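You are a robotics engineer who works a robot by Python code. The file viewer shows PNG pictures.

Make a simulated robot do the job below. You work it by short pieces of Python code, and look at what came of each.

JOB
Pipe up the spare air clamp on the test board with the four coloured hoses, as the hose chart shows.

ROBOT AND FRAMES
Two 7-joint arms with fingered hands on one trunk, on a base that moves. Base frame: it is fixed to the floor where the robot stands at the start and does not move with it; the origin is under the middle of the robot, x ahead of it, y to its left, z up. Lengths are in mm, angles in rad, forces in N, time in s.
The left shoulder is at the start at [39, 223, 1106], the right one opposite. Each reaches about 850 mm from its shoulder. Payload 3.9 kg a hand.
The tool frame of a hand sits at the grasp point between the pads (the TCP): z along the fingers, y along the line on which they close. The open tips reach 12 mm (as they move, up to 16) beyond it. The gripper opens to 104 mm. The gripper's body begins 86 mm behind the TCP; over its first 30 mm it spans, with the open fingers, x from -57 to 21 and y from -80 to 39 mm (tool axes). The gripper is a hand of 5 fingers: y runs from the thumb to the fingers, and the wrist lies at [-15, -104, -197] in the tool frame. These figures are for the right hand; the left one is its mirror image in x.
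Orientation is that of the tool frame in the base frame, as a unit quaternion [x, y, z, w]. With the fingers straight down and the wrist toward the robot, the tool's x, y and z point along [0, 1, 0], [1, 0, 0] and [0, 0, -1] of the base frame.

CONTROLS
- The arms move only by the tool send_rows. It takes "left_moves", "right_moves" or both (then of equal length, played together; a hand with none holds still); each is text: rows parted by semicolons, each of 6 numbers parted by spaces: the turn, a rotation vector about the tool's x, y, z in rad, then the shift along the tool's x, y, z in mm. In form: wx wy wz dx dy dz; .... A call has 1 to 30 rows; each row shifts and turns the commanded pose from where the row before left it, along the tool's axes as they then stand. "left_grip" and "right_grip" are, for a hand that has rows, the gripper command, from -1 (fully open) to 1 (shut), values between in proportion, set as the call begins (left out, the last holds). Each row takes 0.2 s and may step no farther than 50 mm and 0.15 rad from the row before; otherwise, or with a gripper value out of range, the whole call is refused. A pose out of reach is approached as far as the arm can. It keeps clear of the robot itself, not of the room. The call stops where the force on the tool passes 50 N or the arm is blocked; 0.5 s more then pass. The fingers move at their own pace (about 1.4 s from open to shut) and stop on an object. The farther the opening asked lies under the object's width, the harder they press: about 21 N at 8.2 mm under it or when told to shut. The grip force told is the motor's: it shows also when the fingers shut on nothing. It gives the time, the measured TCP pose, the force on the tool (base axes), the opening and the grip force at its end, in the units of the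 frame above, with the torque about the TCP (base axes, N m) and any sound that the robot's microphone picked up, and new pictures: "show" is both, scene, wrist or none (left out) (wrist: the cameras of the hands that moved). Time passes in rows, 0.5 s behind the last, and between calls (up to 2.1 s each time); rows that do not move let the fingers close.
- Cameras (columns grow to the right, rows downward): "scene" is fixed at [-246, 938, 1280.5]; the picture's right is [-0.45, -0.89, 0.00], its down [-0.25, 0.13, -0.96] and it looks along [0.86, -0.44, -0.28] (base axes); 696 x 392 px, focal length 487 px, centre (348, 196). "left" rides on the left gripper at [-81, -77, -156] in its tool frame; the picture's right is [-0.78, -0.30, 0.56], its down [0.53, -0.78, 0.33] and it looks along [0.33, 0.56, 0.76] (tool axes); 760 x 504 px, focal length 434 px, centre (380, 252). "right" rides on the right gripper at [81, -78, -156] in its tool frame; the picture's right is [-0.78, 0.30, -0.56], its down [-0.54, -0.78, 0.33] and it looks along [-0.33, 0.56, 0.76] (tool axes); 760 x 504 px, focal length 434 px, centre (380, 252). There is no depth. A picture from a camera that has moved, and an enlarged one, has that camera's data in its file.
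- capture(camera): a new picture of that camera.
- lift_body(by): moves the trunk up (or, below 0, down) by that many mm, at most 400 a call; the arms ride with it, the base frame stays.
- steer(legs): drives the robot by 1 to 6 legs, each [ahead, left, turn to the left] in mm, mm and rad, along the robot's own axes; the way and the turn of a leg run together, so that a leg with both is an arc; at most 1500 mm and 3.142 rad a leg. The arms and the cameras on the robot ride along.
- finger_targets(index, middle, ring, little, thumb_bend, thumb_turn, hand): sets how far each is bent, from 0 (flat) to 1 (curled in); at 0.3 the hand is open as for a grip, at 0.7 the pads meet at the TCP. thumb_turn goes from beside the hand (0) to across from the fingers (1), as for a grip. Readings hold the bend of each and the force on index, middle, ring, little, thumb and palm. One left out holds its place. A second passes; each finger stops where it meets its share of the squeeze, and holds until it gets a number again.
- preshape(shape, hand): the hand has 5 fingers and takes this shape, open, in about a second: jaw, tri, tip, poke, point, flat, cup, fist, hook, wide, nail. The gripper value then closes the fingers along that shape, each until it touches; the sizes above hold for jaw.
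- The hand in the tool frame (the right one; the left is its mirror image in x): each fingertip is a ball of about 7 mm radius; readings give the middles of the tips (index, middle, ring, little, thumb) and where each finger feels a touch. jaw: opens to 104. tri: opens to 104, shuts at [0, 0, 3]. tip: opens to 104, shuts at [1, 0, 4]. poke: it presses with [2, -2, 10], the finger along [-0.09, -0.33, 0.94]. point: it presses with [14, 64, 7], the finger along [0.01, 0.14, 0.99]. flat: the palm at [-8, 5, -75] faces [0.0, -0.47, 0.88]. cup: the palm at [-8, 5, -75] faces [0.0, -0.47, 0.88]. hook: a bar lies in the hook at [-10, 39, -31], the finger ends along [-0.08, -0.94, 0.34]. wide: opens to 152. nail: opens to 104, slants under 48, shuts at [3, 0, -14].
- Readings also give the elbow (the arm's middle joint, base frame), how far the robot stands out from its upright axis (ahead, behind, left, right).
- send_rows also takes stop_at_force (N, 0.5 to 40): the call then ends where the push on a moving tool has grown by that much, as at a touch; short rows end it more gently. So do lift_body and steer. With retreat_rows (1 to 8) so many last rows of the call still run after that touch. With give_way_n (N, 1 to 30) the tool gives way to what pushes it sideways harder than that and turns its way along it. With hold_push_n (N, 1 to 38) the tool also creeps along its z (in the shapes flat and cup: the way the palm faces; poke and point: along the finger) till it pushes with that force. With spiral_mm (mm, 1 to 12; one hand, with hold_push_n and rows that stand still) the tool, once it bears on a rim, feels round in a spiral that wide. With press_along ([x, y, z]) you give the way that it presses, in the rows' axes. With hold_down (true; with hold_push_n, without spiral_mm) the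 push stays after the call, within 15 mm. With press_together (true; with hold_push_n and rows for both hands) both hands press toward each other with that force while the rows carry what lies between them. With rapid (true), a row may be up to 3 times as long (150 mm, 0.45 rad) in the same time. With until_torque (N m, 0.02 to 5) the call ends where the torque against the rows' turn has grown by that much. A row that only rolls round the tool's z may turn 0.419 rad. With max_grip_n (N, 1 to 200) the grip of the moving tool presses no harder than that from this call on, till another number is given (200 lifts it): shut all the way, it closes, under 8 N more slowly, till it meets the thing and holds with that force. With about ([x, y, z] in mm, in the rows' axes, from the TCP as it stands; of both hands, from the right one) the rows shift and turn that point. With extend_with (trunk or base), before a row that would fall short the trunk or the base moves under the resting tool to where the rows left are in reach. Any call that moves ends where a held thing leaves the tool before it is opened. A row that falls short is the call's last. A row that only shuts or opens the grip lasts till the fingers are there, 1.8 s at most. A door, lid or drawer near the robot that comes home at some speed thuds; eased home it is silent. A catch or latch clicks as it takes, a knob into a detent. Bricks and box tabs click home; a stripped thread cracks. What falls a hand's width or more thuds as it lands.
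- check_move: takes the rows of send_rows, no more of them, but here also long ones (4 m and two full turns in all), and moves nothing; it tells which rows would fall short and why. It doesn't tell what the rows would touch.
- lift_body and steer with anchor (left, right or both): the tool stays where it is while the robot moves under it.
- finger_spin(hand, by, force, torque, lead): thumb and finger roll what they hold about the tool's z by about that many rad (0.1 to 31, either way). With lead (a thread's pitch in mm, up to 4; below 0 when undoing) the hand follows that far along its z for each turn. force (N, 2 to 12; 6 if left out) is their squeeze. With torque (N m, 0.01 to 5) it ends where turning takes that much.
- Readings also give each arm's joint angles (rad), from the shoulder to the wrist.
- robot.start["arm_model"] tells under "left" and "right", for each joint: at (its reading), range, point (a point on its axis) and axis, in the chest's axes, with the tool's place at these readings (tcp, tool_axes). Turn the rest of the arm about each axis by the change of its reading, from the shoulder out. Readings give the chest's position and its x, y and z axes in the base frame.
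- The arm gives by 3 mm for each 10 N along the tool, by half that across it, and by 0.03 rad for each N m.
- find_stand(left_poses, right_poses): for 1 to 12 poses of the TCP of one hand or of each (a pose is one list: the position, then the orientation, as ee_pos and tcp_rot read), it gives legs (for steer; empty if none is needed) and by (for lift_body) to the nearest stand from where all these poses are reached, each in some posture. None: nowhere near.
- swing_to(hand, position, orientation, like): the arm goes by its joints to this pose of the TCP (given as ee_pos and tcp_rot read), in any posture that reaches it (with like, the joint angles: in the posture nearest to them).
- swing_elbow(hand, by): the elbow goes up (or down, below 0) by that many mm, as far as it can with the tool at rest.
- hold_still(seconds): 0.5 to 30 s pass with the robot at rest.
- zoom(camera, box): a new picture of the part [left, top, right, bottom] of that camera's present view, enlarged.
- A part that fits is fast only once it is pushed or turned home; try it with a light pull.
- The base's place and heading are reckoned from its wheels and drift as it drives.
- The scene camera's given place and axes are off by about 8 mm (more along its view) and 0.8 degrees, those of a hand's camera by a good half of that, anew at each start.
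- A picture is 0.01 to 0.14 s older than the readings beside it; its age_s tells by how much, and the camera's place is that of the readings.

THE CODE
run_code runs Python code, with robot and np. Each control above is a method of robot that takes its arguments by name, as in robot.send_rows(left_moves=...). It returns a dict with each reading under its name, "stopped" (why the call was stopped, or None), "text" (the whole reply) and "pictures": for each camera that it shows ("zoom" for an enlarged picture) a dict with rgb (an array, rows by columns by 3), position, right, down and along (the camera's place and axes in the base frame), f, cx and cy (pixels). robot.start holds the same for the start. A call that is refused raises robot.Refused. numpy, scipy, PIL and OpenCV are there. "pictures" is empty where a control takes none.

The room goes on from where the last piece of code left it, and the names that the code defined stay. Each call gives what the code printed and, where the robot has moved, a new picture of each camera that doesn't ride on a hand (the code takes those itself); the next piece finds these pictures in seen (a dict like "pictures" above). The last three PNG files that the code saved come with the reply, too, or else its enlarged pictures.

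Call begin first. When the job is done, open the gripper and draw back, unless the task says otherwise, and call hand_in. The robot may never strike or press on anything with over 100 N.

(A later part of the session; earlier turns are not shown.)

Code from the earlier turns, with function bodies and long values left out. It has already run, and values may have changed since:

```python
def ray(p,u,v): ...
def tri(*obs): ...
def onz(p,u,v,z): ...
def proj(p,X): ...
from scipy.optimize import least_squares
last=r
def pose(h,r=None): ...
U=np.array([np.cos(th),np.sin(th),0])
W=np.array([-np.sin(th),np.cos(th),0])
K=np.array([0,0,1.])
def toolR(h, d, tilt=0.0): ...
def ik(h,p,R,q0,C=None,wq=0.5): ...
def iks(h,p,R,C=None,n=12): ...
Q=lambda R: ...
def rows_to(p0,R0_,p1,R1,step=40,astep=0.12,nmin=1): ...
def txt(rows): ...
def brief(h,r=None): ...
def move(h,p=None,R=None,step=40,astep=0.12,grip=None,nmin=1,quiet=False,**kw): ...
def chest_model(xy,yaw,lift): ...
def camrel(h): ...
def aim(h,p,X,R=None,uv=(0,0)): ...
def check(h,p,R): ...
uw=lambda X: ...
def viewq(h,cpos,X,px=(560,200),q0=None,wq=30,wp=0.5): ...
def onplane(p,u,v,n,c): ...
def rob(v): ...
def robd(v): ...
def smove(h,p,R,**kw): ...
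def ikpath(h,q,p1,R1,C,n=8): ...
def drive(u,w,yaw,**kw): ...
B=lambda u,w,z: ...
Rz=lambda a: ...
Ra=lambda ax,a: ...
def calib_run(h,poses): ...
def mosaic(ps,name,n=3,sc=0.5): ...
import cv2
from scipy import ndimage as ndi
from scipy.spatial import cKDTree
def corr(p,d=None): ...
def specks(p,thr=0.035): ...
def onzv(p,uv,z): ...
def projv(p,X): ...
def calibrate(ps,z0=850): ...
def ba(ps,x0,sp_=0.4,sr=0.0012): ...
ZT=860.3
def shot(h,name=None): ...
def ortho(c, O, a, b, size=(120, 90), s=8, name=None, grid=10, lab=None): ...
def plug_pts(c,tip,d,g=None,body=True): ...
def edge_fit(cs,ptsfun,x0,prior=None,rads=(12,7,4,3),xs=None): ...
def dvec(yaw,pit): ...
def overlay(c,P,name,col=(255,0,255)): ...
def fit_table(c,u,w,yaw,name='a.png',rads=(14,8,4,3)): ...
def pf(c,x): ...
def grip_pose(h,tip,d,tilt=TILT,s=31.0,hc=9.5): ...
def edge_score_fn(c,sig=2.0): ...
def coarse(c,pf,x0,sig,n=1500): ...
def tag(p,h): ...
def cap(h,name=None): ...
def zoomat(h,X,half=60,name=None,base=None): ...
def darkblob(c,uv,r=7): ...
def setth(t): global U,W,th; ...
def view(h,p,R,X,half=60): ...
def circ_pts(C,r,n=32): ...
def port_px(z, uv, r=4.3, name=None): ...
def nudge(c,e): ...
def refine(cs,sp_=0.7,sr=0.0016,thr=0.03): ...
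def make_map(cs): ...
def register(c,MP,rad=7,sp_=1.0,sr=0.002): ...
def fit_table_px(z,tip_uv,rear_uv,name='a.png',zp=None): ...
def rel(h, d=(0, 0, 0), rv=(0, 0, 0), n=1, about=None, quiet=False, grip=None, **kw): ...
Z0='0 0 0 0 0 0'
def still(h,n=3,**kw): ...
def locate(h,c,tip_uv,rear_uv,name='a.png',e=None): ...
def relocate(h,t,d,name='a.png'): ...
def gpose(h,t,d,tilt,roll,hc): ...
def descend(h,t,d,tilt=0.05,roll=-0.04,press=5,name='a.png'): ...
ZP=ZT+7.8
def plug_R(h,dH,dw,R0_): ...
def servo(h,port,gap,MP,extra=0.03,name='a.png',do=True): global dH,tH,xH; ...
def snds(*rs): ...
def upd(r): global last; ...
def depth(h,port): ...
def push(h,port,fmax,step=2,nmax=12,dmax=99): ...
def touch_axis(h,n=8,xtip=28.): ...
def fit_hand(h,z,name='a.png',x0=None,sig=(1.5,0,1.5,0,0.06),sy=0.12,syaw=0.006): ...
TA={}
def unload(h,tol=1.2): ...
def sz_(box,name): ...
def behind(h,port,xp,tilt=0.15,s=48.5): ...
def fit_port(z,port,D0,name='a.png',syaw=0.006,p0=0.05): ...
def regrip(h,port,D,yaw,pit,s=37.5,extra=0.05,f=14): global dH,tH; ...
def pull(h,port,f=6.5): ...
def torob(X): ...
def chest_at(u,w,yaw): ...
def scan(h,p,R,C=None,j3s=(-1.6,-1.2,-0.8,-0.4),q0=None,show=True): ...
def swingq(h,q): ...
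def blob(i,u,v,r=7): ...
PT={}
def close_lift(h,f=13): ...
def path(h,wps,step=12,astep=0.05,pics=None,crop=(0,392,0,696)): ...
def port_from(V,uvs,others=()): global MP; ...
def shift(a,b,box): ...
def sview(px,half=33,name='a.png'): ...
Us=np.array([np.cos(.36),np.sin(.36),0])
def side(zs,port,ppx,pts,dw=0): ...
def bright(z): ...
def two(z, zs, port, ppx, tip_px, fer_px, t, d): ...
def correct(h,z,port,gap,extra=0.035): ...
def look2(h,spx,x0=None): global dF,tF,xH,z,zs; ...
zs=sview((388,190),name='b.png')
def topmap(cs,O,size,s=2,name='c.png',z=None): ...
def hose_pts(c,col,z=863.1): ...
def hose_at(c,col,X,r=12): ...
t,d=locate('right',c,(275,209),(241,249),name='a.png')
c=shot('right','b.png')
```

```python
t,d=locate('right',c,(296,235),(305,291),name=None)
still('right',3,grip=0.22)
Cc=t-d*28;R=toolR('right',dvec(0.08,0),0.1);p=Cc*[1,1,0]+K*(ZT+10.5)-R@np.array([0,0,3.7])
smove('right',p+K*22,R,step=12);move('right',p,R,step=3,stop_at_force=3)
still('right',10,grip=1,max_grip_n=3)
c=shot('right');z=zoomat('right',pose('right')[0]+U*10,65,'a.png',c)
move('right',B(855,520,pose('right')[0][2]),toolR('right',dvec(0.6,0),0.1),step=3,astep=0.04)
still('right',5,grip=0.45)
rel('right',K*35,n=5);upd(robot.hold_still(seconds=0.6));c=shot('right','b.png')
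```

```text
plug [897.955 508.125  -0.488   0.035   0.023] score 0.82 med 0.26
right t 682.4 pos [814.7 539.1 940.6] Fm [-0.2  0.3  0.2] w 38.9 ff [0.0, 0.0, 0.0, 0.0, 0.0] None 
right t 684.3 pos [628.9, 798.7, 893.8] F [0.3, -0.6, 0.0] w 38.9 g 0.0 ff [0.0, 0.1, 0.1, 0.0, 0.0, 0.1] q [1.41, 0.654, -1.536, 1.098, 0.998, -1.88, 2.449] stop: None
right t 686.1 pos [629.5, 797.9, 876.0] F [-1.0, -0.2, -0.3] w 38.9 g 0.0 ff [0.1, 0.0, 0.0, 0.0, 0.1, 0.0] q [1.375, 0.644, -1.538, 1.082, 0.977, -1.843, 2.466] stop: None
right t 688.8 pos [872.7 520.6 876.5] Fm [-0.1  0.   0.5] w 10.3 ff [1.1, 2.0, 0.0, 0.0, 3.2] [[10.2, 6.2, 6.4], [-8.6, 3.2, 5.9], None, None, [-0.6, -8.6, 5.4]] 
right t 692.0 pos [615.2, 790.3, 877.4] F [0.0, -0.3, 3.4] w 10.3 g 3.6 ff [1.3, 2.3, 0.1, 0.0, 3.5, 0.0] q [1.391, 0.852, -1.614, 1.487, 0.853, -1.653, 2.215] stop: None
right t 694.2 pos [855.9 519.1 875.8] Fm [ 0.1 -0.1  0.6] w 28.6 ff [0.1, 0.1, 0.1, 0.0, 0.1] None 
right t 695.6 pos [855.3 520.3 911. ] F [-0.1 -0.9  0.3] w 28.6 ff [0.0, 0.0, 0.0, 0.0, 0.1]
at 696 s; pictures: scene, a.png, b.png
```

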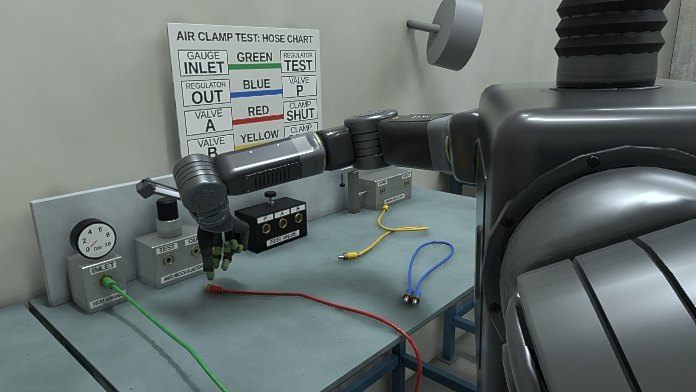

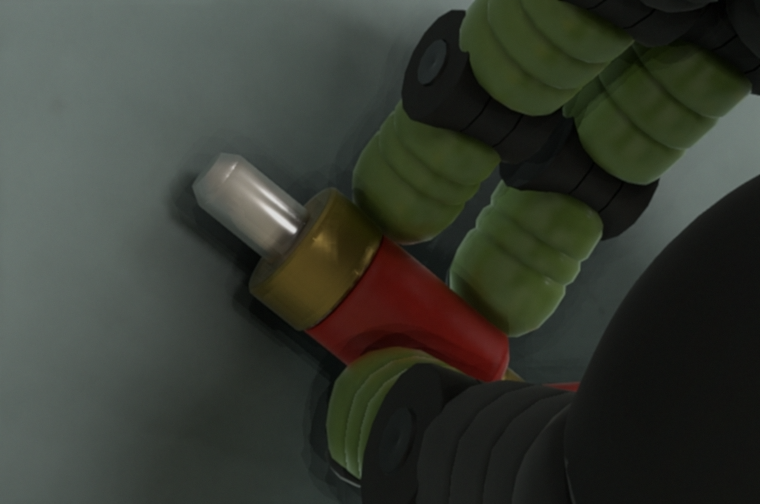

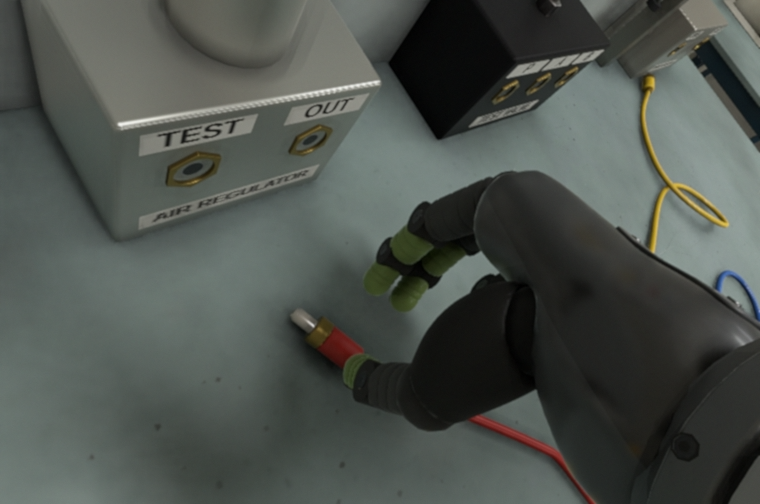

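```python
c_pl=c
def specks(p,thr=0.035):
    im=p['rgb'].astype(float);g=im.mean(2)
    med=np.stack([cv2.medianBlur(p['rgb'][:,:,i].copy(),13) for i in range(3)],2).astype(float)
    m=(med[:,:,1]>med[:,:,0]*1.04)&(med[:,:,1]<med[:,:,0]*1.32)&(med[:,:,2]>med[:,:,0]*0.99)&(med[:,:,1]>42)&(med[:,:,2]<med[:,:,1]*1.05)
    m=ndi.binary_erosion(m,iterations=6)
    d=(ndi.gaussian_filter(g,4)-ndi.gaussian_filter(g,1.2))/ndi.gaussian_filter(g,4)
    gs=ndi.gaussian_filter(g,1.6);gxx=ndi.gaussian_filter(g,1.8,order=(0,2));gyy=ndi.gaussian_filter(g,1.8,order=(2,0));gxy=ndi.gaussian_filter(g,1.8,order=(1,1))
    blob=(gxx*gyy-gxy**2)>0.12*(gxx+gyy)**2
    pk=(d==ndi.maximum_filter(d,9))&(d>thr)&m&blob
    out=[]
    for v,u in zip(*np.nonzero(pk)):
        du=0.5*(d[v,u-1]-d[v,u+1])/(d[v,u-1]-2*d[v,u]+d[v,u+1]);dv=0.5*(d[v-1,u]-d[v+1,u])/(d[v-1,u]-2*d[v,u]+d[v+1,u])
        out.append((u+du+.5,v+dv+.5))
    return np.array(out).reshape(-1,2)
THR=0.02
def make_map(cs,nmin=1):
    X=np.vstack([onzv(c,specks(c,THR),ZT) for c in cs]);X=X[X@U<FACE-1];keep=[];T=cKDTree(X[:,:2]);used=np.zeros(len(X),bool)
    for i in range(len(X)):
        if used[i]:continue
        k=T.query_ball_point(X[i,:2],0.7);used[k]=True
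        if len(k)>=nmin: keep.append(X[k].mean(0))
    return np.array(keep)
def register(c,MP,rad=4.5,sp_=0.8,sr=0.0018):
    s=specks(c,THR);e=np.zeros(6)
    for rad,tol in ((rad,0.9),(1.0,0.8)):
        X=onzv(nudge(c,e),s,ZT);D=X[:,None,:2]-MP[None,:,:2];a,b=np.nonzero((np.linalg.norm(D,axis=2)<rad)&(np.linalg.norm(X-c['position'],axis=1)<450)[:,None])
        if len(a)<3: print('register FAILED',len(s));return np.zeros(6)
        d=D[a,b];nn=(np.linalg.norm(d[:,None]-d[None],axis=2)<tol);k=nn.sum(1).argmax();a,b=a[nn[k]],b[nn[k]]
        if len(a)<3: print('register FAILED',len(s));return np.zeros(6)
        f=lambda e: np.r_[(projv(nudge(c,e),MP[b])-s[a]).ravel()/0.3,e[:3]/sp_,e[3:]/sr]
        r=least_squares(f,e,x_scale=[1,1,1,.003,.003,.003],loss='soft_l1');e=r.x
    print('reg',len(a),'of',len(s),(e*[1,1,1,1e3,1e3,1e3]).round(1),'med',round(.3*np.median(abs(r.fun[:-6])),2));return e
FACE=953
Xa=B(952,273,915)
V=[view('right',B(840,290,935),toolR('right',dvec(0.75,0),0.4),Xa,110),
   view('right',B(835,240,935),toolR('right',dvec(0.3,0),0.55),Xa,110),
   view('right',B(860,200,930),toolR('right',dvec(0.6,0),0.4),Xa,110),
   view('right',B(870,330,930),toolR('right',dvec(0.1,0),0.3),Xa,110),
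   view('right',B(885,260,925),toolR('right',dvec(0.0,0),0.2),Xa,110)]
mosaic([v[0] for v in V],'a.png',n=3,sc=0.6);mosaic([v[1] for v in V[:3]],'b.png',n=2,sc=1)
```

```text
at 712 s; pictures: scene, a.png, b.png
```

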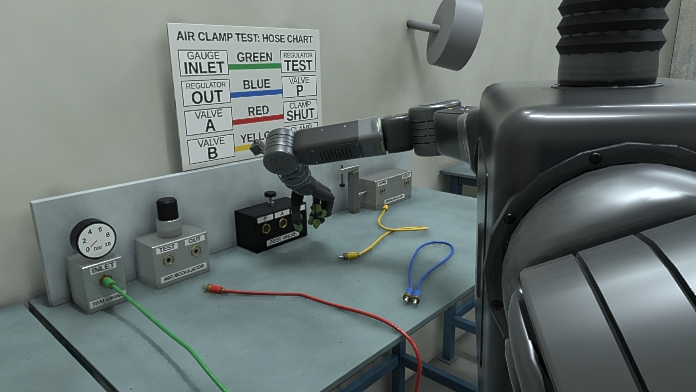

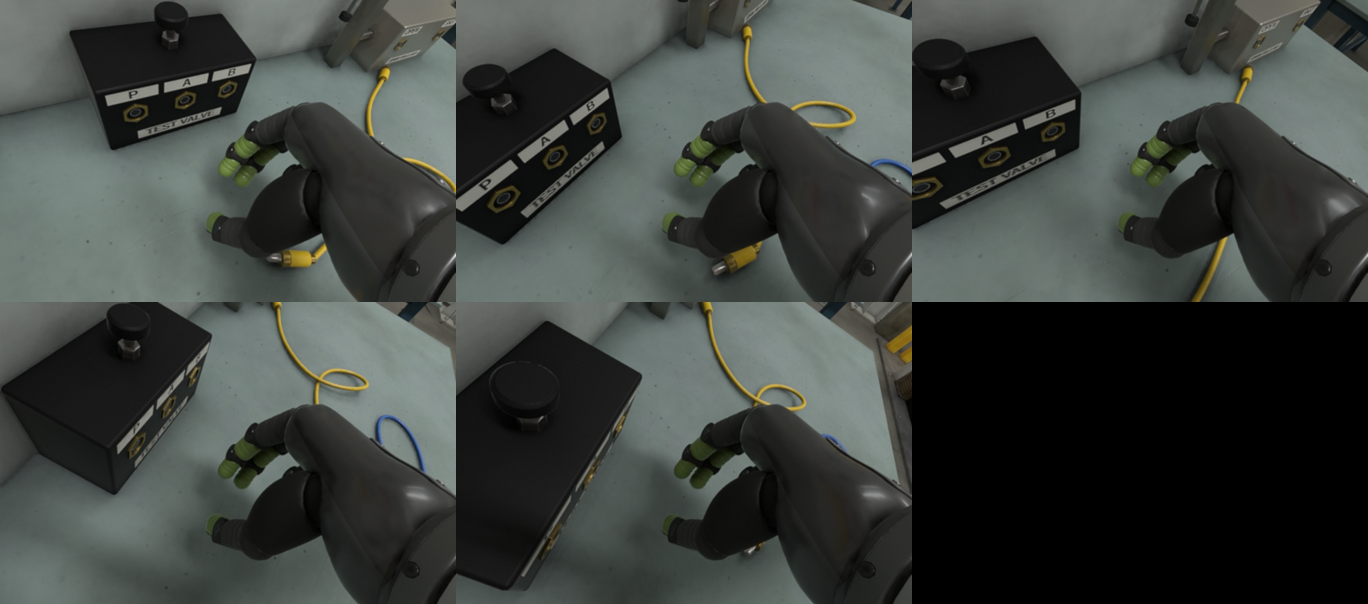

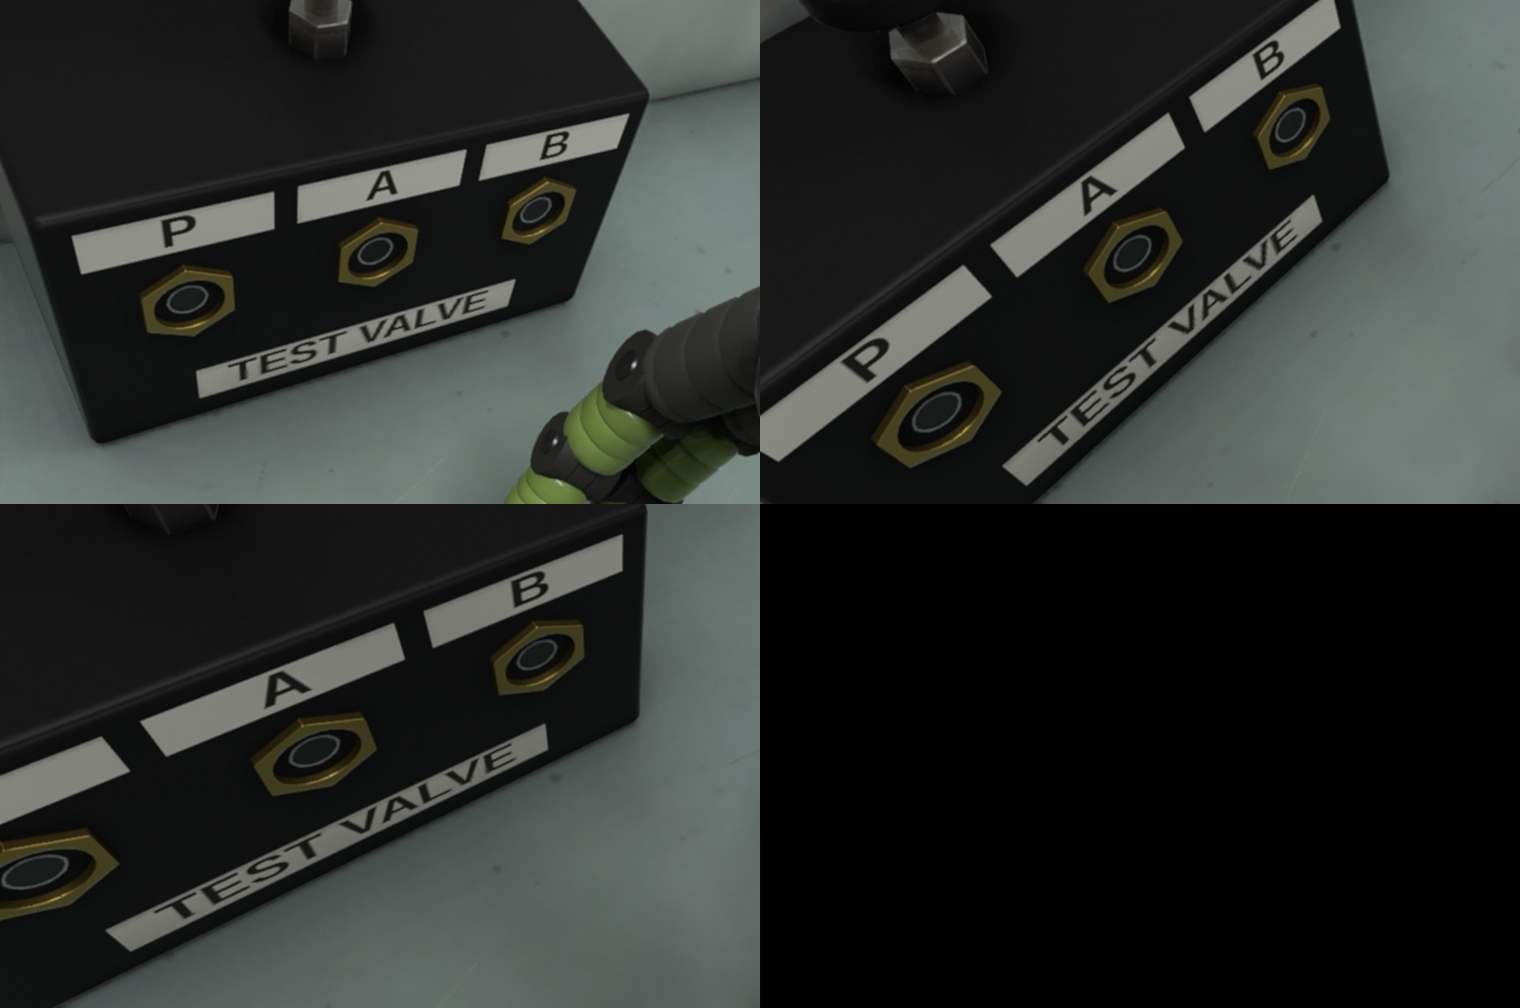

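```python
cs=[v[0] for v in V];E=refine(cs,thr=THR);cs=[nudge(c,e) for c,e in zip(cs,E)];Zs=[nudge(v[1],e) for v,e in zip(V,E)]
obs=dict(P=[(187.5,300),(177.5,412),(35,367)],A=[(375,251),(372,254),(314,247)],B=[(536,210),(530,125),(537,152)])
for n,o in obs.items():
    X,e=tri(*[(z,u+.5,v+.5) for z,(u,v) in zip(Zs,o)]);X2=np.mean([onz(z,u+.5,v+.5,914.9) for z,(u,v) in zip(Zs,o)],0);PT[n]=X2;print(n,uw(X),e,uw(X2))
dd=PT['P']-PT['B'];print('yaw err',-(dd@U)/(dd@W))
FACE=PT['A']@U;MP=make_map(cs);print(len(MP));MAPV=cs
R=toolR('right',U,0.12);smove('right',PT['A']-U*22-R@np.array([29.5,-2,4]),R,step=8);upd(robot.hold_still(seconds=0.6))
c=shot('right','b.png');e=register(c,MP)
cp=c['position'];print('camera',uw(cp)-[FACE,0,0])
a_=sz_([215,110,345,260],'a.png')
```

```text
matches [(1, 0, 30), (2, 0, 16), (2, 1, 29), (3, 0, 35), (3, 1, 30), (3, 2, 17), (4, 0, 26), (4, 1, 37), (4, 2, 23), (4, 3, 23)] med 0.1
P [953.727 323.424 914.739] [0.2, 0.0, 0.2] [953.605 323.433 914.9  ]
A [953.546 273.777 915.111] [0.1, 0.1, 0.1] [953.7   273.729 914.9  ]
B [953.006 224.282 915.775] [0.0, 0.1, 0.1] [953.65  223.862 914.9  ]
yaw err 0.0004554634762370815
177
right t 713.1 pos [745.3, 575.7, 913.7] F [-0.6, 0.3, 0.6] w 28.6 g 0.0 ff [0.1, 0.0, 0.0, 0.1, 0.1, 0.1] q [1.417, 1.138, -1.55, 1.164, 0.958, -1.667, 2.185] stop: None
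reg 31 of 68 [ 0.3 -0.1 -0.4  0.1  0.1 -1.1] med 0.12
camera [  13.04   356.208 1085.901]
at 714 s; pictures: scene, b.png, a.png
```

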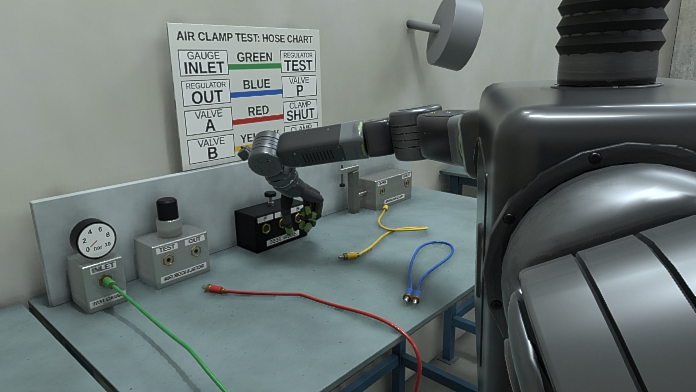

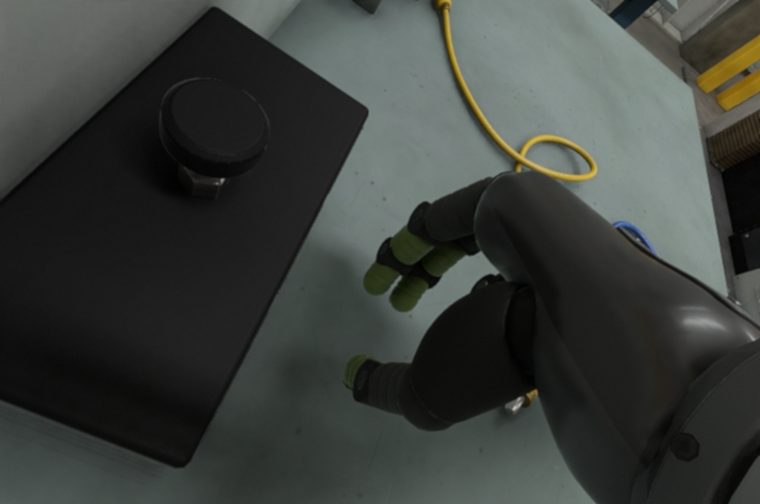

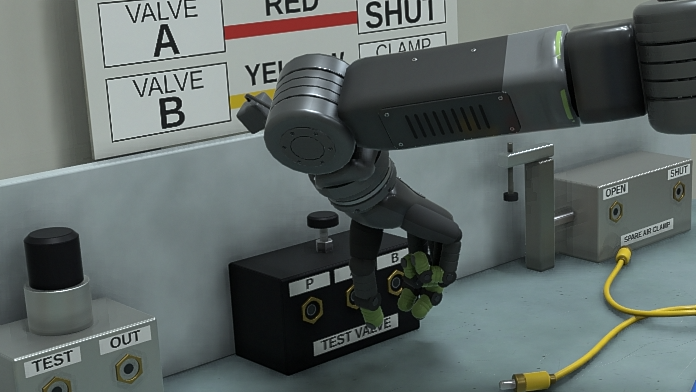

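```python
move('right',B(860,300,935),toolR('right',dvec(0.3,0),0.2),step=20,quiet=True)
move('right',B(840,490,925),toolR('right',dvec(0.55,0),0.15),step=25,quiet=True);upd(robot.hold_still(seconds=0.6))
ZV=sview((283,224),name='c.png')
t=onz(c_pl,295,315,ZP);d=t-onz(c_pl,355,360,ZP);d/=np.linalg.norm(d)
t,d,z=relocate('right',t,d,name='b.png')
still('right',3,grip=0.5,max_grip_n=200)
t,d=descend('right',t,d,tilt=0.1,roll=-0.015,press=4)
```

```text
plug [884.781 534.007   0.416   0.042   0.003] score 0.68 med 0.35
right t 719.0 pos [838.7 488.8 925.5] Fm [0.3 0.3 0.1] w 26.3 ff [0.0, 0.0, 0.0, 0.0, 0.1] None 
plug [884.406 534.087   0.413   0.077  -0.004] score 0.77 med 0.51
correct [-0.715  2.034 -6.195] [ 0.001 -0.    -0.006]
right t 723.2 pos [859.3 521.1 874.9] F [-0.7 -0.3  0.8] w 26.6 ff [0.0, 0.1, 0.0, 0.1, 0.0] 
  NEW stopped in row 11 (right hand) the force on the tool changed by as much as was asked; the commanded pose now lies on the row's line, as far along as the tool got
right t 725.8 pos [857.6 522.6 872.3] F [0.2 0.  1.3] w 22.9 ff [0.1, 1.0, 0.0, 0.1, 0.0] stopped in row 11 (right hand): the force on the tool changed by as much as was asked; the commanded pose now lies on the row's line, as far along as the tool got
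[None, [-12.9, 15.0, 10.7], None, None, None] [[8.0, 17.1, 4.3], [-8.0, 17.3, 2.9], [-24.8, -6.6, -61.6], [-35.9, -7.3, -66.8], [0.2, -14.4, 2.0]]
at 726 s; pictures: scene, c.png, b.png, a.png
```

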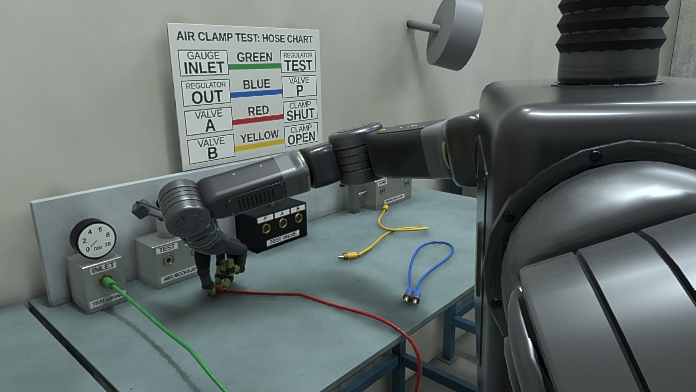

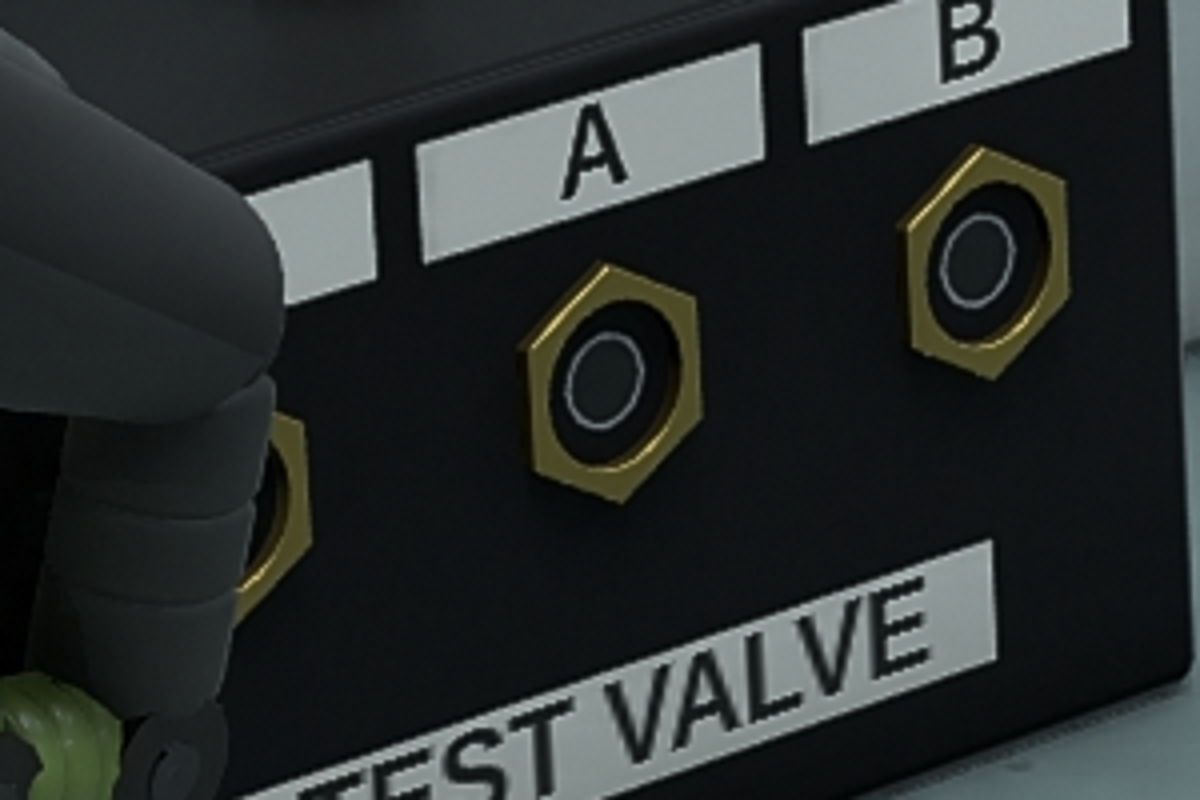

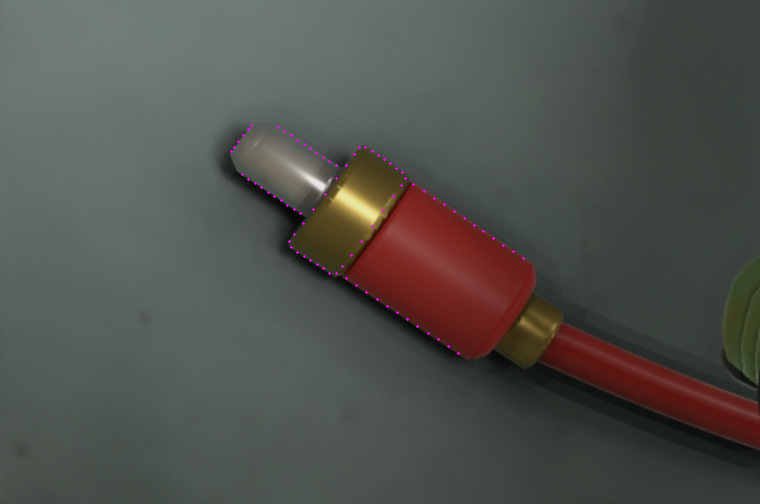

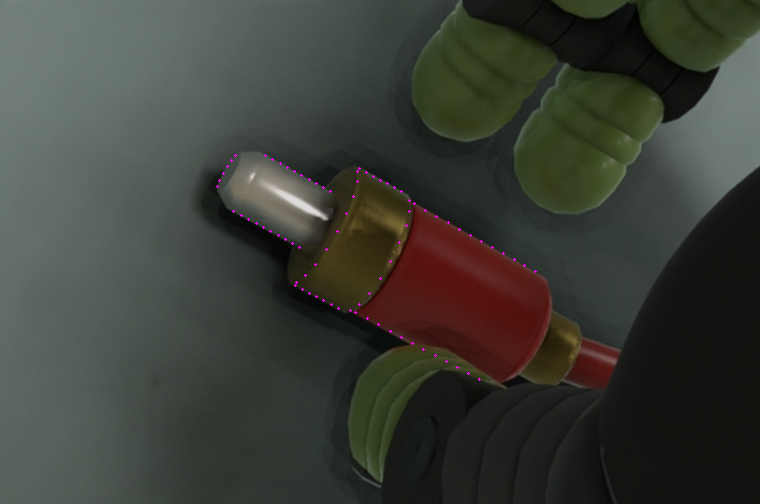

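```python
still('right',3);print(last['right_fingertips'],last['right_bend'])
t,d,z=relocate('right',t,d);print(z['tR'].T@(t-z['tp']),z['tR'].T@d)
```

```text
right t 726.5 pos [857.1 522.1 872.1] Fm [-0.2  0.2  2. ] w 27.2 ff [0.1, 2.5, 0.0, 0.0, 0.0] [None, [-13.4, 17.7, 12.0], None, None, None] 
[[8.4, 19.6, 3.8], [-9.0, 18.9, 3.8], [-24.8, -7.7, -55.7], [-36.6, -8.2, -62.0], [0.1, -20.6, 2.5]] [0.6, 0.61, 0.95, 0.96, 0.59, 1.0]
plug [884.17  534.627   0.408   0.072  -0.004] score 0.8 med 0.53
[28.665 -0.096  7.534] [ 0.995 -0.     0.097]
at 727 s; pictures: scene, a.png
```

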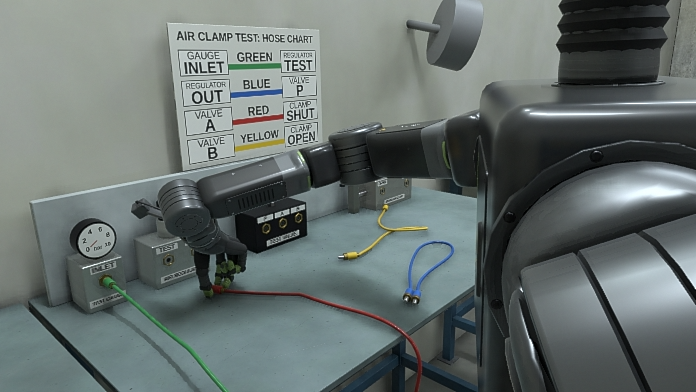

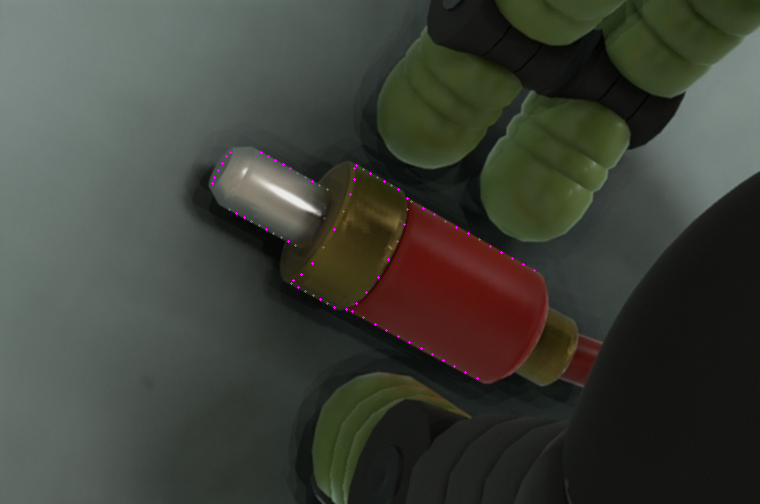

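```python
R=pose('right')[1]
rel('right',(0,0,0),R[:,0]*-0.025,n=2,about=np.array([-12,18,12.]));print(last.get('right_touch'))
close_lift('right')
def touch_axis(h,n=10,xtip=28.):
    T=[]
    for i in range(n):
        r=upd(robot.hold_still(seconds=0.5));t=r.get(h+'_touch')
        if t and t[0] and t[1] and t[4]:T.append([t[0],t[1],t[4]])
    T=np.array(T).mean(0);sg=1 if h=='right' else -1;xs=sg*T[:,0]
    rad=lambda x: np.interp(xtip-x,[19.5,21.5],[7.9,7.4])
    A=np.array([[1,xs[0],1],[1,xs[1],1],[1,xs[2],-1]]);b=np.array([T[0,1]-rad(xs[0]),T[1,1]-rad(xs[1]),T[2,1]+rad(xs[2])])
    y0,yaw,pen=np.linalg.solve(A,b);print('touch',T.round(1).tolist(),'y',round(y0,2),'yaw',round(yaw,3),'pen',round(pen,2),'z',T[:,2].mean().round(1));return y0,yaw
TA['right']=touch_axis('right',n=6,xtip=29)
c=shot('right');z=zoomat('right',pose('right')[0]+d*12,65,None,c)
fit_hand('right',bright(z),x0=[-2,-2,4,0,0.08],sy=3,syaw=0.2,name=None)
tH,dH,xH=fit_hand('right',bright(z),x0=[-2,-2,4,0,0.08])
```

```text
right t 727.2 pos [857.6 522.2 872. ] F [-0.3  1.2  2.8] w 28.5 ff [0.0, 1.3, 0.0, 0.0, 1.5] 
[None, [-13.1, 21.0, 12.1], None, None, [-5.9, -22.6, 11.0]]
  press 5.5 [0.0, 0.0, 0.0, 0.0, 5.1, 0.0]
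  press 5.14 [0.1, 0.2, 0.0, 0.0, 6.6, 0.0]
  press 7.64 [0.1, 0.9, 0.0, 0.0, 6.7, 0.0]
right t 733.4 pos [857.  524.1 871.9] Fm [-0.4  1.9  8.3] w 8.3 ff [3.0, 4.0, 0.0, 0.0, 13.5] [[9.6, 4.3, 4.3], [-10.0, 4.2, 5.5], None, None, [-2.1, -14.4, 8.6]] 
right t 734.4 pos [857.2 523.6 871.9] Fm [-0.7  2.4  8.2] w 7.3 ff [6.0, 8.3, 0.0, 0.1, 17.9] [[8.8, 4.0, 3.6], [-10.3, 4.4, 5.4], None, None, [-0.8, -12.8, 6.0]] 
right t 736.4 pos [857.7 522.9 875.7] Fm [ 0.1 -0.5 -0.4] w 6.3 ff [4.4, 4.8, 0.0, 0.0, 9.4] [[8.8, 3.7, 5.0], [-9.0, 3.8, 4.0], None, None, [-0.6, -10.6, 4.4]] 
[[7.3, 8.2, 4.6], [-9.5, 9.2, 4.1], [-25.5, -3.5, -65.8], [-36.9, -6.2, -70.8], [-0.3, -16.7, 3.3]]
touch [[9.0, 3.7, 4.9], [-9.3, 4.0, 4.1], [0.1, -10.9, 4.3]] y -3.63 yaw -0.033 pen -0.11 z 4.4
in hand [-1.253 -5.209  2.692 -0.012  0.075] score 0.67 med 0.12 tip [29.658 -5.574  5.012]
in hand [-1.687 -4.195  4.684 -0.034  0.035] score 0.67 med 0.25 tip [29.276 -5.251  5.783]
at 739 s; pictures: scene, a.png
```

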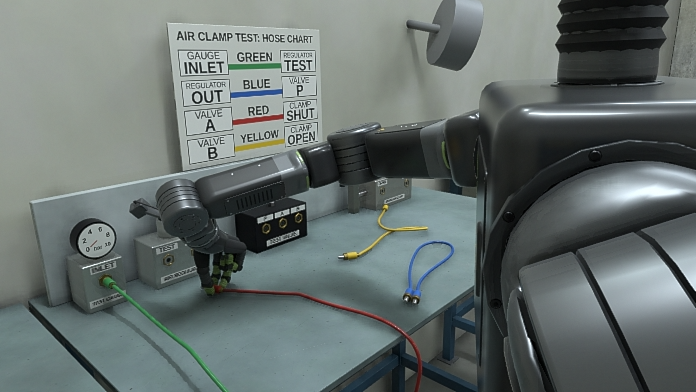

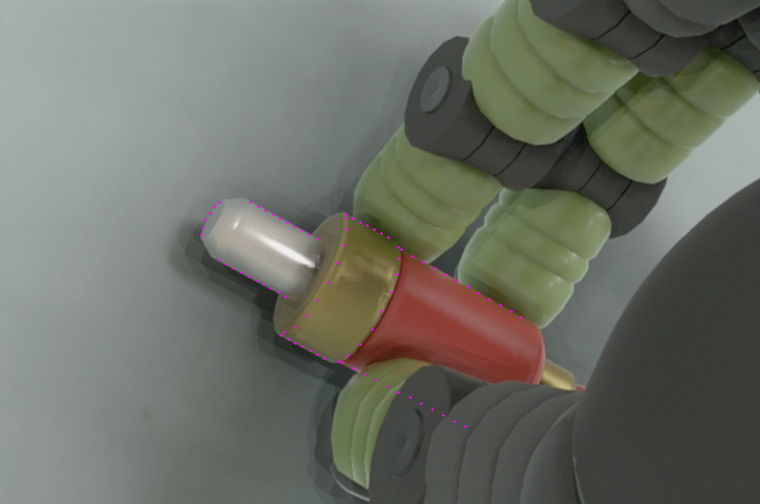

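```python
still('right',2)
path('right',[(870,490,895,0.3,0.12),(885,410,915,0.1,0.14),(890,340,920,0.0,0.14),(890,280,920,0.0,0.14)],step=6,astep=0.03,crop=(150,392,130,500))
print(last.get('right_touch'))
```

```text
right t 739.9 pos [857.7 522.9 875.5] Fm [-0.2  0.4 -0.2] w 6.4 ff [4.5, 5.0, 0.1, 0.1, 9.7] [[9.7, 4.5, 4.9], [-8.2, 3.3, 4.4], None, None, [-1.3, -10.8, 3.7]] 
right t 750.9 pos [730.2, 580.5, 919.9] F [-0.7, -0.1, -0.3] w 7.2 g 9.3 ff [4.8, 4.6, 0.1, 0.1, 9.7, 0.1] q [1.429, 1.169, -1.553, 1.269, 0.955, -1.707, 2.243] stop: None
[[8.5, 4.1, 4.6], [-8.9, 3.5, 4.7], None, None, [0.1, -10.6, 4.3]]
at 751 s; pictures: scene, a.png
```

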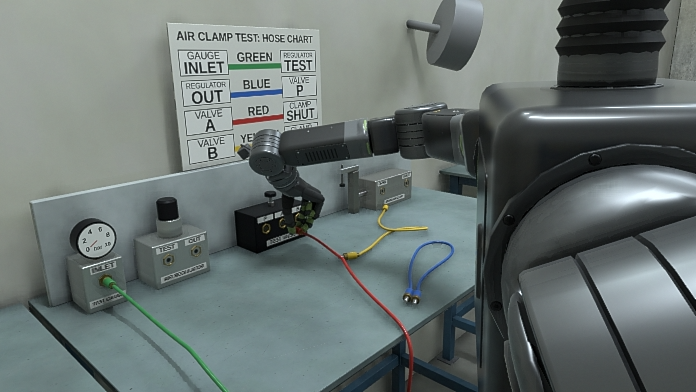

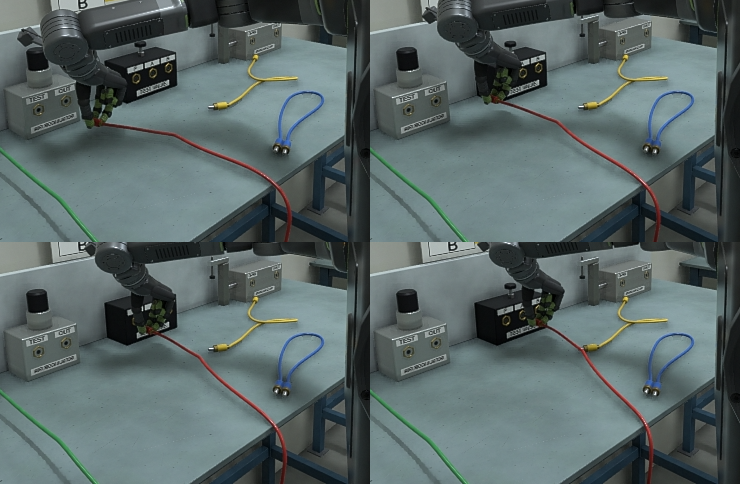

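```python
still('right',3,grip=1,max_grip_n=13)
TA['right']=touch_axis('right',n=10,xtip=29.5)
R=plug_R('right',dH,dvec(0,0.05),toolR('right',U,0.1))
smove('right',PT['A']-U*22-R@tH,R,step=4,astep=0.03)
def look2(h,spx,port,x0=None):
    global zs,z,tF,dF,xH
    upd(robot.hold_still(seconds=0.7));zs=sview(spx,name='b.png')
    c=shot(h);e=register(c,MP);z=nudge(zoomat(h,pose(h)[0]+U*12,65,None,c),e)
    tF,dF,xH=fit_hand(h,bright(z),x0=xH if x0 is None else x0,sy=0.25,syaw=0.012)
    print('one-view tip',uw(z['tp']+z['tR']@tF-port),'dir',uw(z['tR']@dF),'tilt',round(float(z['tR'][:,2]@U),3))
look2('right',(283,224),PT['A'])
```

```text
right t 751.6 pos [889.3 281.6 919.9] Fm [-0.6  0.2 -0.1] w 7.2 ff [4.8, 4.4, 0.0, 0.0, 9.7] [[9.1, 3.4, 5.5], [-8.5, 3.3, 3.5], None, None, [-0.7, -10.5, 3.8]] 
touch [[8.8, 4.1, 5.0], [-9.2, 3.1, 4.0], [0.0, -11.2, 4.1]] y -3.85 yaw 0.043 pen -0.01 z 4.3
right t 758.1 pos [747.0, 572.7, 918.8] F [-0.6, 0.5, -0.5] w 7.9 g 8.7 ff [5.1, 4.5, 0.0, 0.0, 10.1, 0.0] q [1.435, 1.11, -1.546, 1.105, 0.972, -1.705, 2.149] stop: None
reg 28 of 62 [-0.2 -0.6  0.5  0.7  0.4 -1.1] med 0.13
in hand [-2.069 -4.633  5.84   0.028 -0.031] score 0.63 med 0.2 tip [28.904 -3.773  4.883]
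one-view tip [-22.185  -1.277   1.419] dir [ 0.991 -0.057  0.117] tilt 0.086
at 760 s; pictures: scene, b.png, a.png
```

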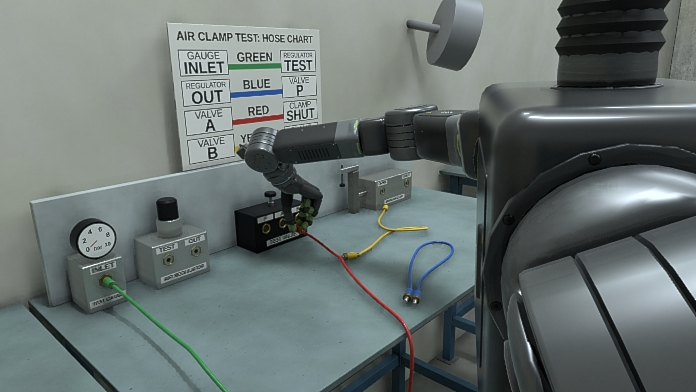

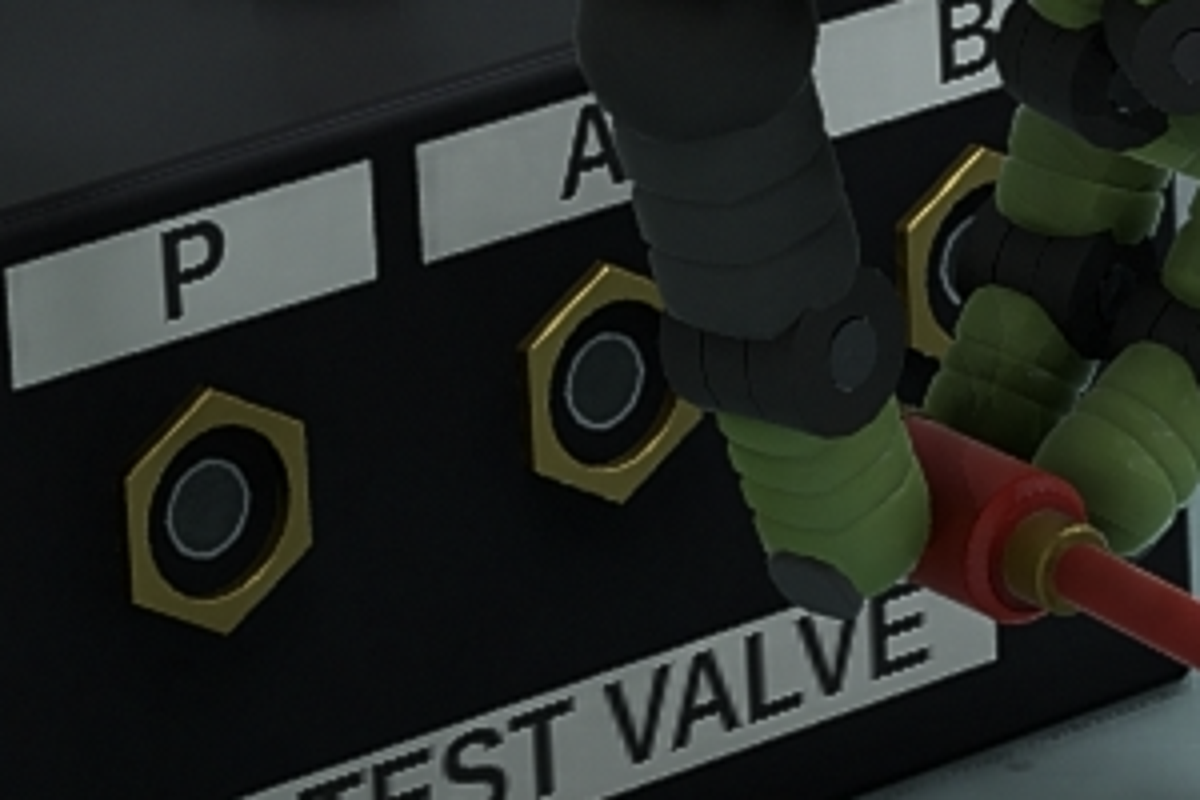

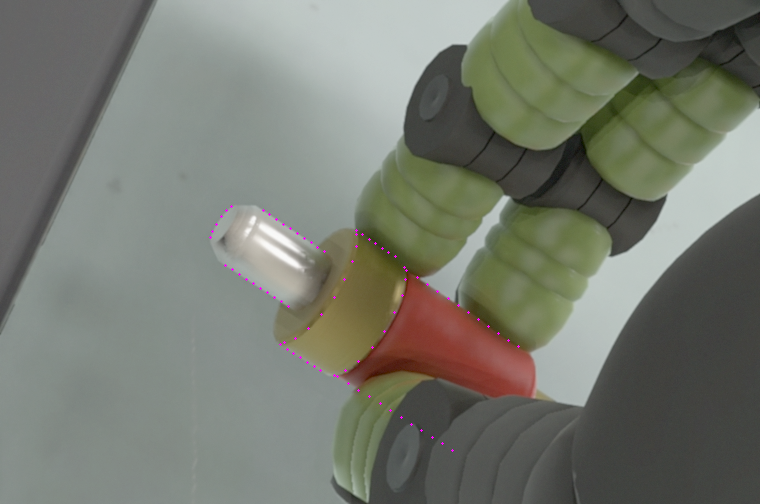

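```python
def scale_at(zs,port,ppx):
    cv=lambda q:(198+q[0]/4,96+q[1]/4);o,d=ray(zs,*cv(ppx));X=o+d*np.linalg.norm(port-o)
    return (proj(zs,X-Us*68)-proj(zs,X-Us*22))*4
v=scale_at(zs,PT['A'],(603,381));print(v,v[1]/v[0])
tH,dH=two(z,zs,PT['A'],(603,381),(1079-v[0],569-v[0]*0.42),(1079,569),tF,dF)
```

```text
[320.141 109.282] 0.34135572634377653
two-view tip [-22.919  -2.614  -1.456] dir [ 0.993 -0.119 -0.007] tool [27.965 -2.41   7.685] [0.992 0.089 0.093]
at 760 s; pictures: none, as the robot has not moved
```

```python
tH=(tH+tF)/2;dH=(dH+dF)/2;dH/=np.linalg.norm(dH);t_off=tH-tF;d_off=dH-dF
def trim(h,port,gap,extra=0.05,tol=0.6,n=3,name='a.png'):
    global tH,dH,xH,z
    for i in range(n):
        upd(robot.hold_still(seconds=0.5));c=shot(h);e=register(c,MP);z=nudge(c,e)
        err=port-U*gap-(z['tp']+z['tR']@tH);print('   trim err',uw(err).round(1),'dir',uw(z['tR']@dH).round(3))
        if np.hypot(err@W,err[2])<tol:break
        rel(h,(err-U*(err@U))*0.9,n=2,quiet=True)
    return z
def start(h,port,fin=7.0):
    # returns True once the nose is in the bore
    for i in range(12):
        r=rel(h,U*1.5,n=2,quiet=True);upd(robot.send_rows(**{h+'_moves':Z0+';'+Z0}))
        F=uw(np.array(last[h+'_mean force']));c=shot(h);zz=nudge(c,register(c,MP)) if False else None
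        D=depth(h,port);print('  depth',D,'F',F.round(1),'ff',last[h+'_finger forces'][:5],r['stopped'] or '')
        if r['stopped']: return False
        if -F[0]>3.6 and D<3.3: print('RIM');return False
        if D>=3.8: return True
    return False
correct('right',z,PT['A'],12,extra=0.06)
trim('right',PT['A'],12)
rel('right',U*9,n=3)
ok=start('right',PT['A']);print(ok,last.get('right_touch'))
zs=sview((283,224),name='b.png')
```

```text
err [10.552  1.946  0.019] rv [-0.005 -0.005  0.088]
  NEW stopped in row 1 (right hand) the held thing left the tool; the commanded pose is now the measured one
right t 763.1 pos [901.9 270.1 918. ] F [-0.4  1.3  0. ] w 0.0 ff [0.0, 0.1, 0.0, 0.0, 0.0] stopped in row 1 (right hand): the held thing left the tool; the commanded pose is now the measured one
reg 32 of 54 [ 0.2  0.7 -0.5  0.4  0.6 -0.7] med 0.12
   trim err [10.4  1.1  0.9] dir [ 0.995 -0.088  0.054]
reg 31 of 52 [ 0.2  0.5 -1.4  1.1 -0.9 -0.5] med 0.12
   trim err [10.4  0.6 -0.1] dir [ 0.995 -0.088  0.053]
right t 765.6 pos [910.5 270.6 918.1] F [ 0.   0.  -0.3] w 0.0 ff [0.0, 0.1, 0.0, 0.0, 0.1] 
  depth -11.3 F [0.2 0.2 0.2] ff [0.0, 0.1, 0.1, 0.0, 0.0] 
  depth -10.5 F [-0.1  0.3  0.1] ff [0.0, 0.0, 0.1, 0.0, 0.0] 
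  depth -8.9 F [-0.3  0.   0.2] ff [0.1, 0.0, 0.1, 0.1, 0.0] 
  depth -7.2 F [-0.2  0.4  0. ] ff [0.0, 0.0, 0.0, 0.0, 0.0] 
  depth -5.3 F [ 0.3 -0.4  0.1] ff [0.0, 0.0, 0.0, 0.0, 0.1] 
  depth -5.6 F [ 0.  -0.1  0.2] ff [0.0, 0.0, 0.0, 0.0, 0.0] 
  depth -1.7 F [-0.4  0.1 -0.5] ff [0.0, 0.0, 0.1, 0.0, 0.0] 
  depth -2.0 F [-0.4 -0.1  0. ] ff [0.0, 0.0, 0.1, 0.0, 0.0] 
  depth -0.0 F [ 0.3 -0.   0.5] ff [0.0, 0.0, 0.1, 0.0, 0.0] 
  depth 1.2 F [ 0.1  0.  -0.2] ff [0.0, 0.1, 0.0, 0.0, 0.0] 
  depth 2.3 F [-0.2 -0.1  0.3] ff [0.0, 0.0, 0.0, 0.0, 0.0] 
  depth 3.7 F [-0.2  0.   0.2] ff [0.0, 0.0, 0.1, 0.0, 0.0] 
False None
at 780 s; pictures: scene, b.png
```

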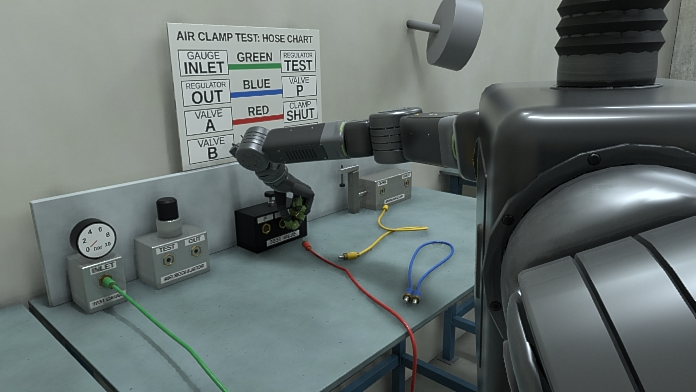

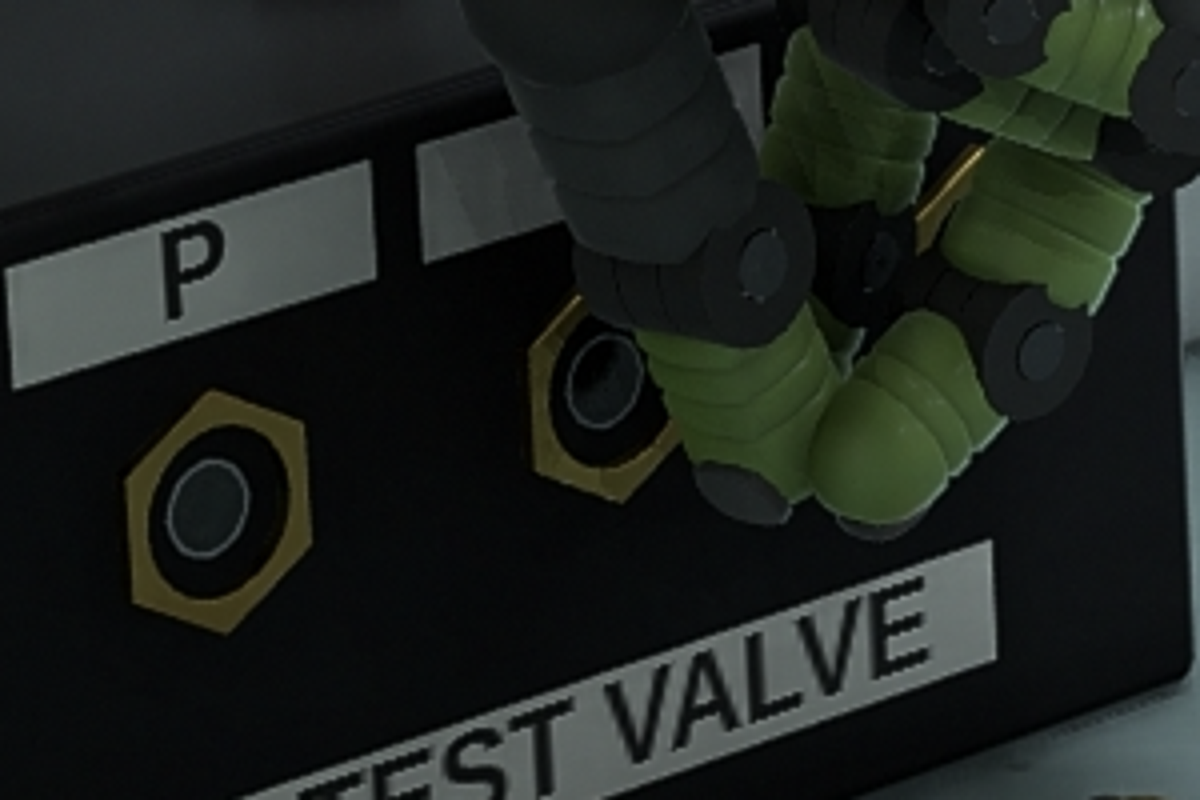

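```python
class Stop(Exception): pass
def held(h):
    if last[h+'_finger forces'][4]<1.5: raise Stop('plug lost')
rel('right',-U*45+K*10,n=5,grip=0.2)
upd(robot.preshape(shape='tri',hand='right'));still('right',6,grip=0.5,max_grip_n=200)
move('right',B(850,235,920),toolR('right',dvec(0.0,0),0.1),step=12,quiet=True);upd(robot.hold_still(seconds=1.0))
c=shot('right','b.png')
```

```text
right t 781.3 pos [885.3 270.4 928.3] F [-0.3  0.2  0.2] w 41.9 ff [0.0, 0.0, 0.1, 0.0, 0.0] 
right t 785.0 pos [885.4 270.3 928.1] Fm [ 0.1  0.1 -0. ] w 25.1 ff [0.0, 0.1, 0.0, 0.1, 0.1] None
at 787 s; pictures: scene, b.png
```

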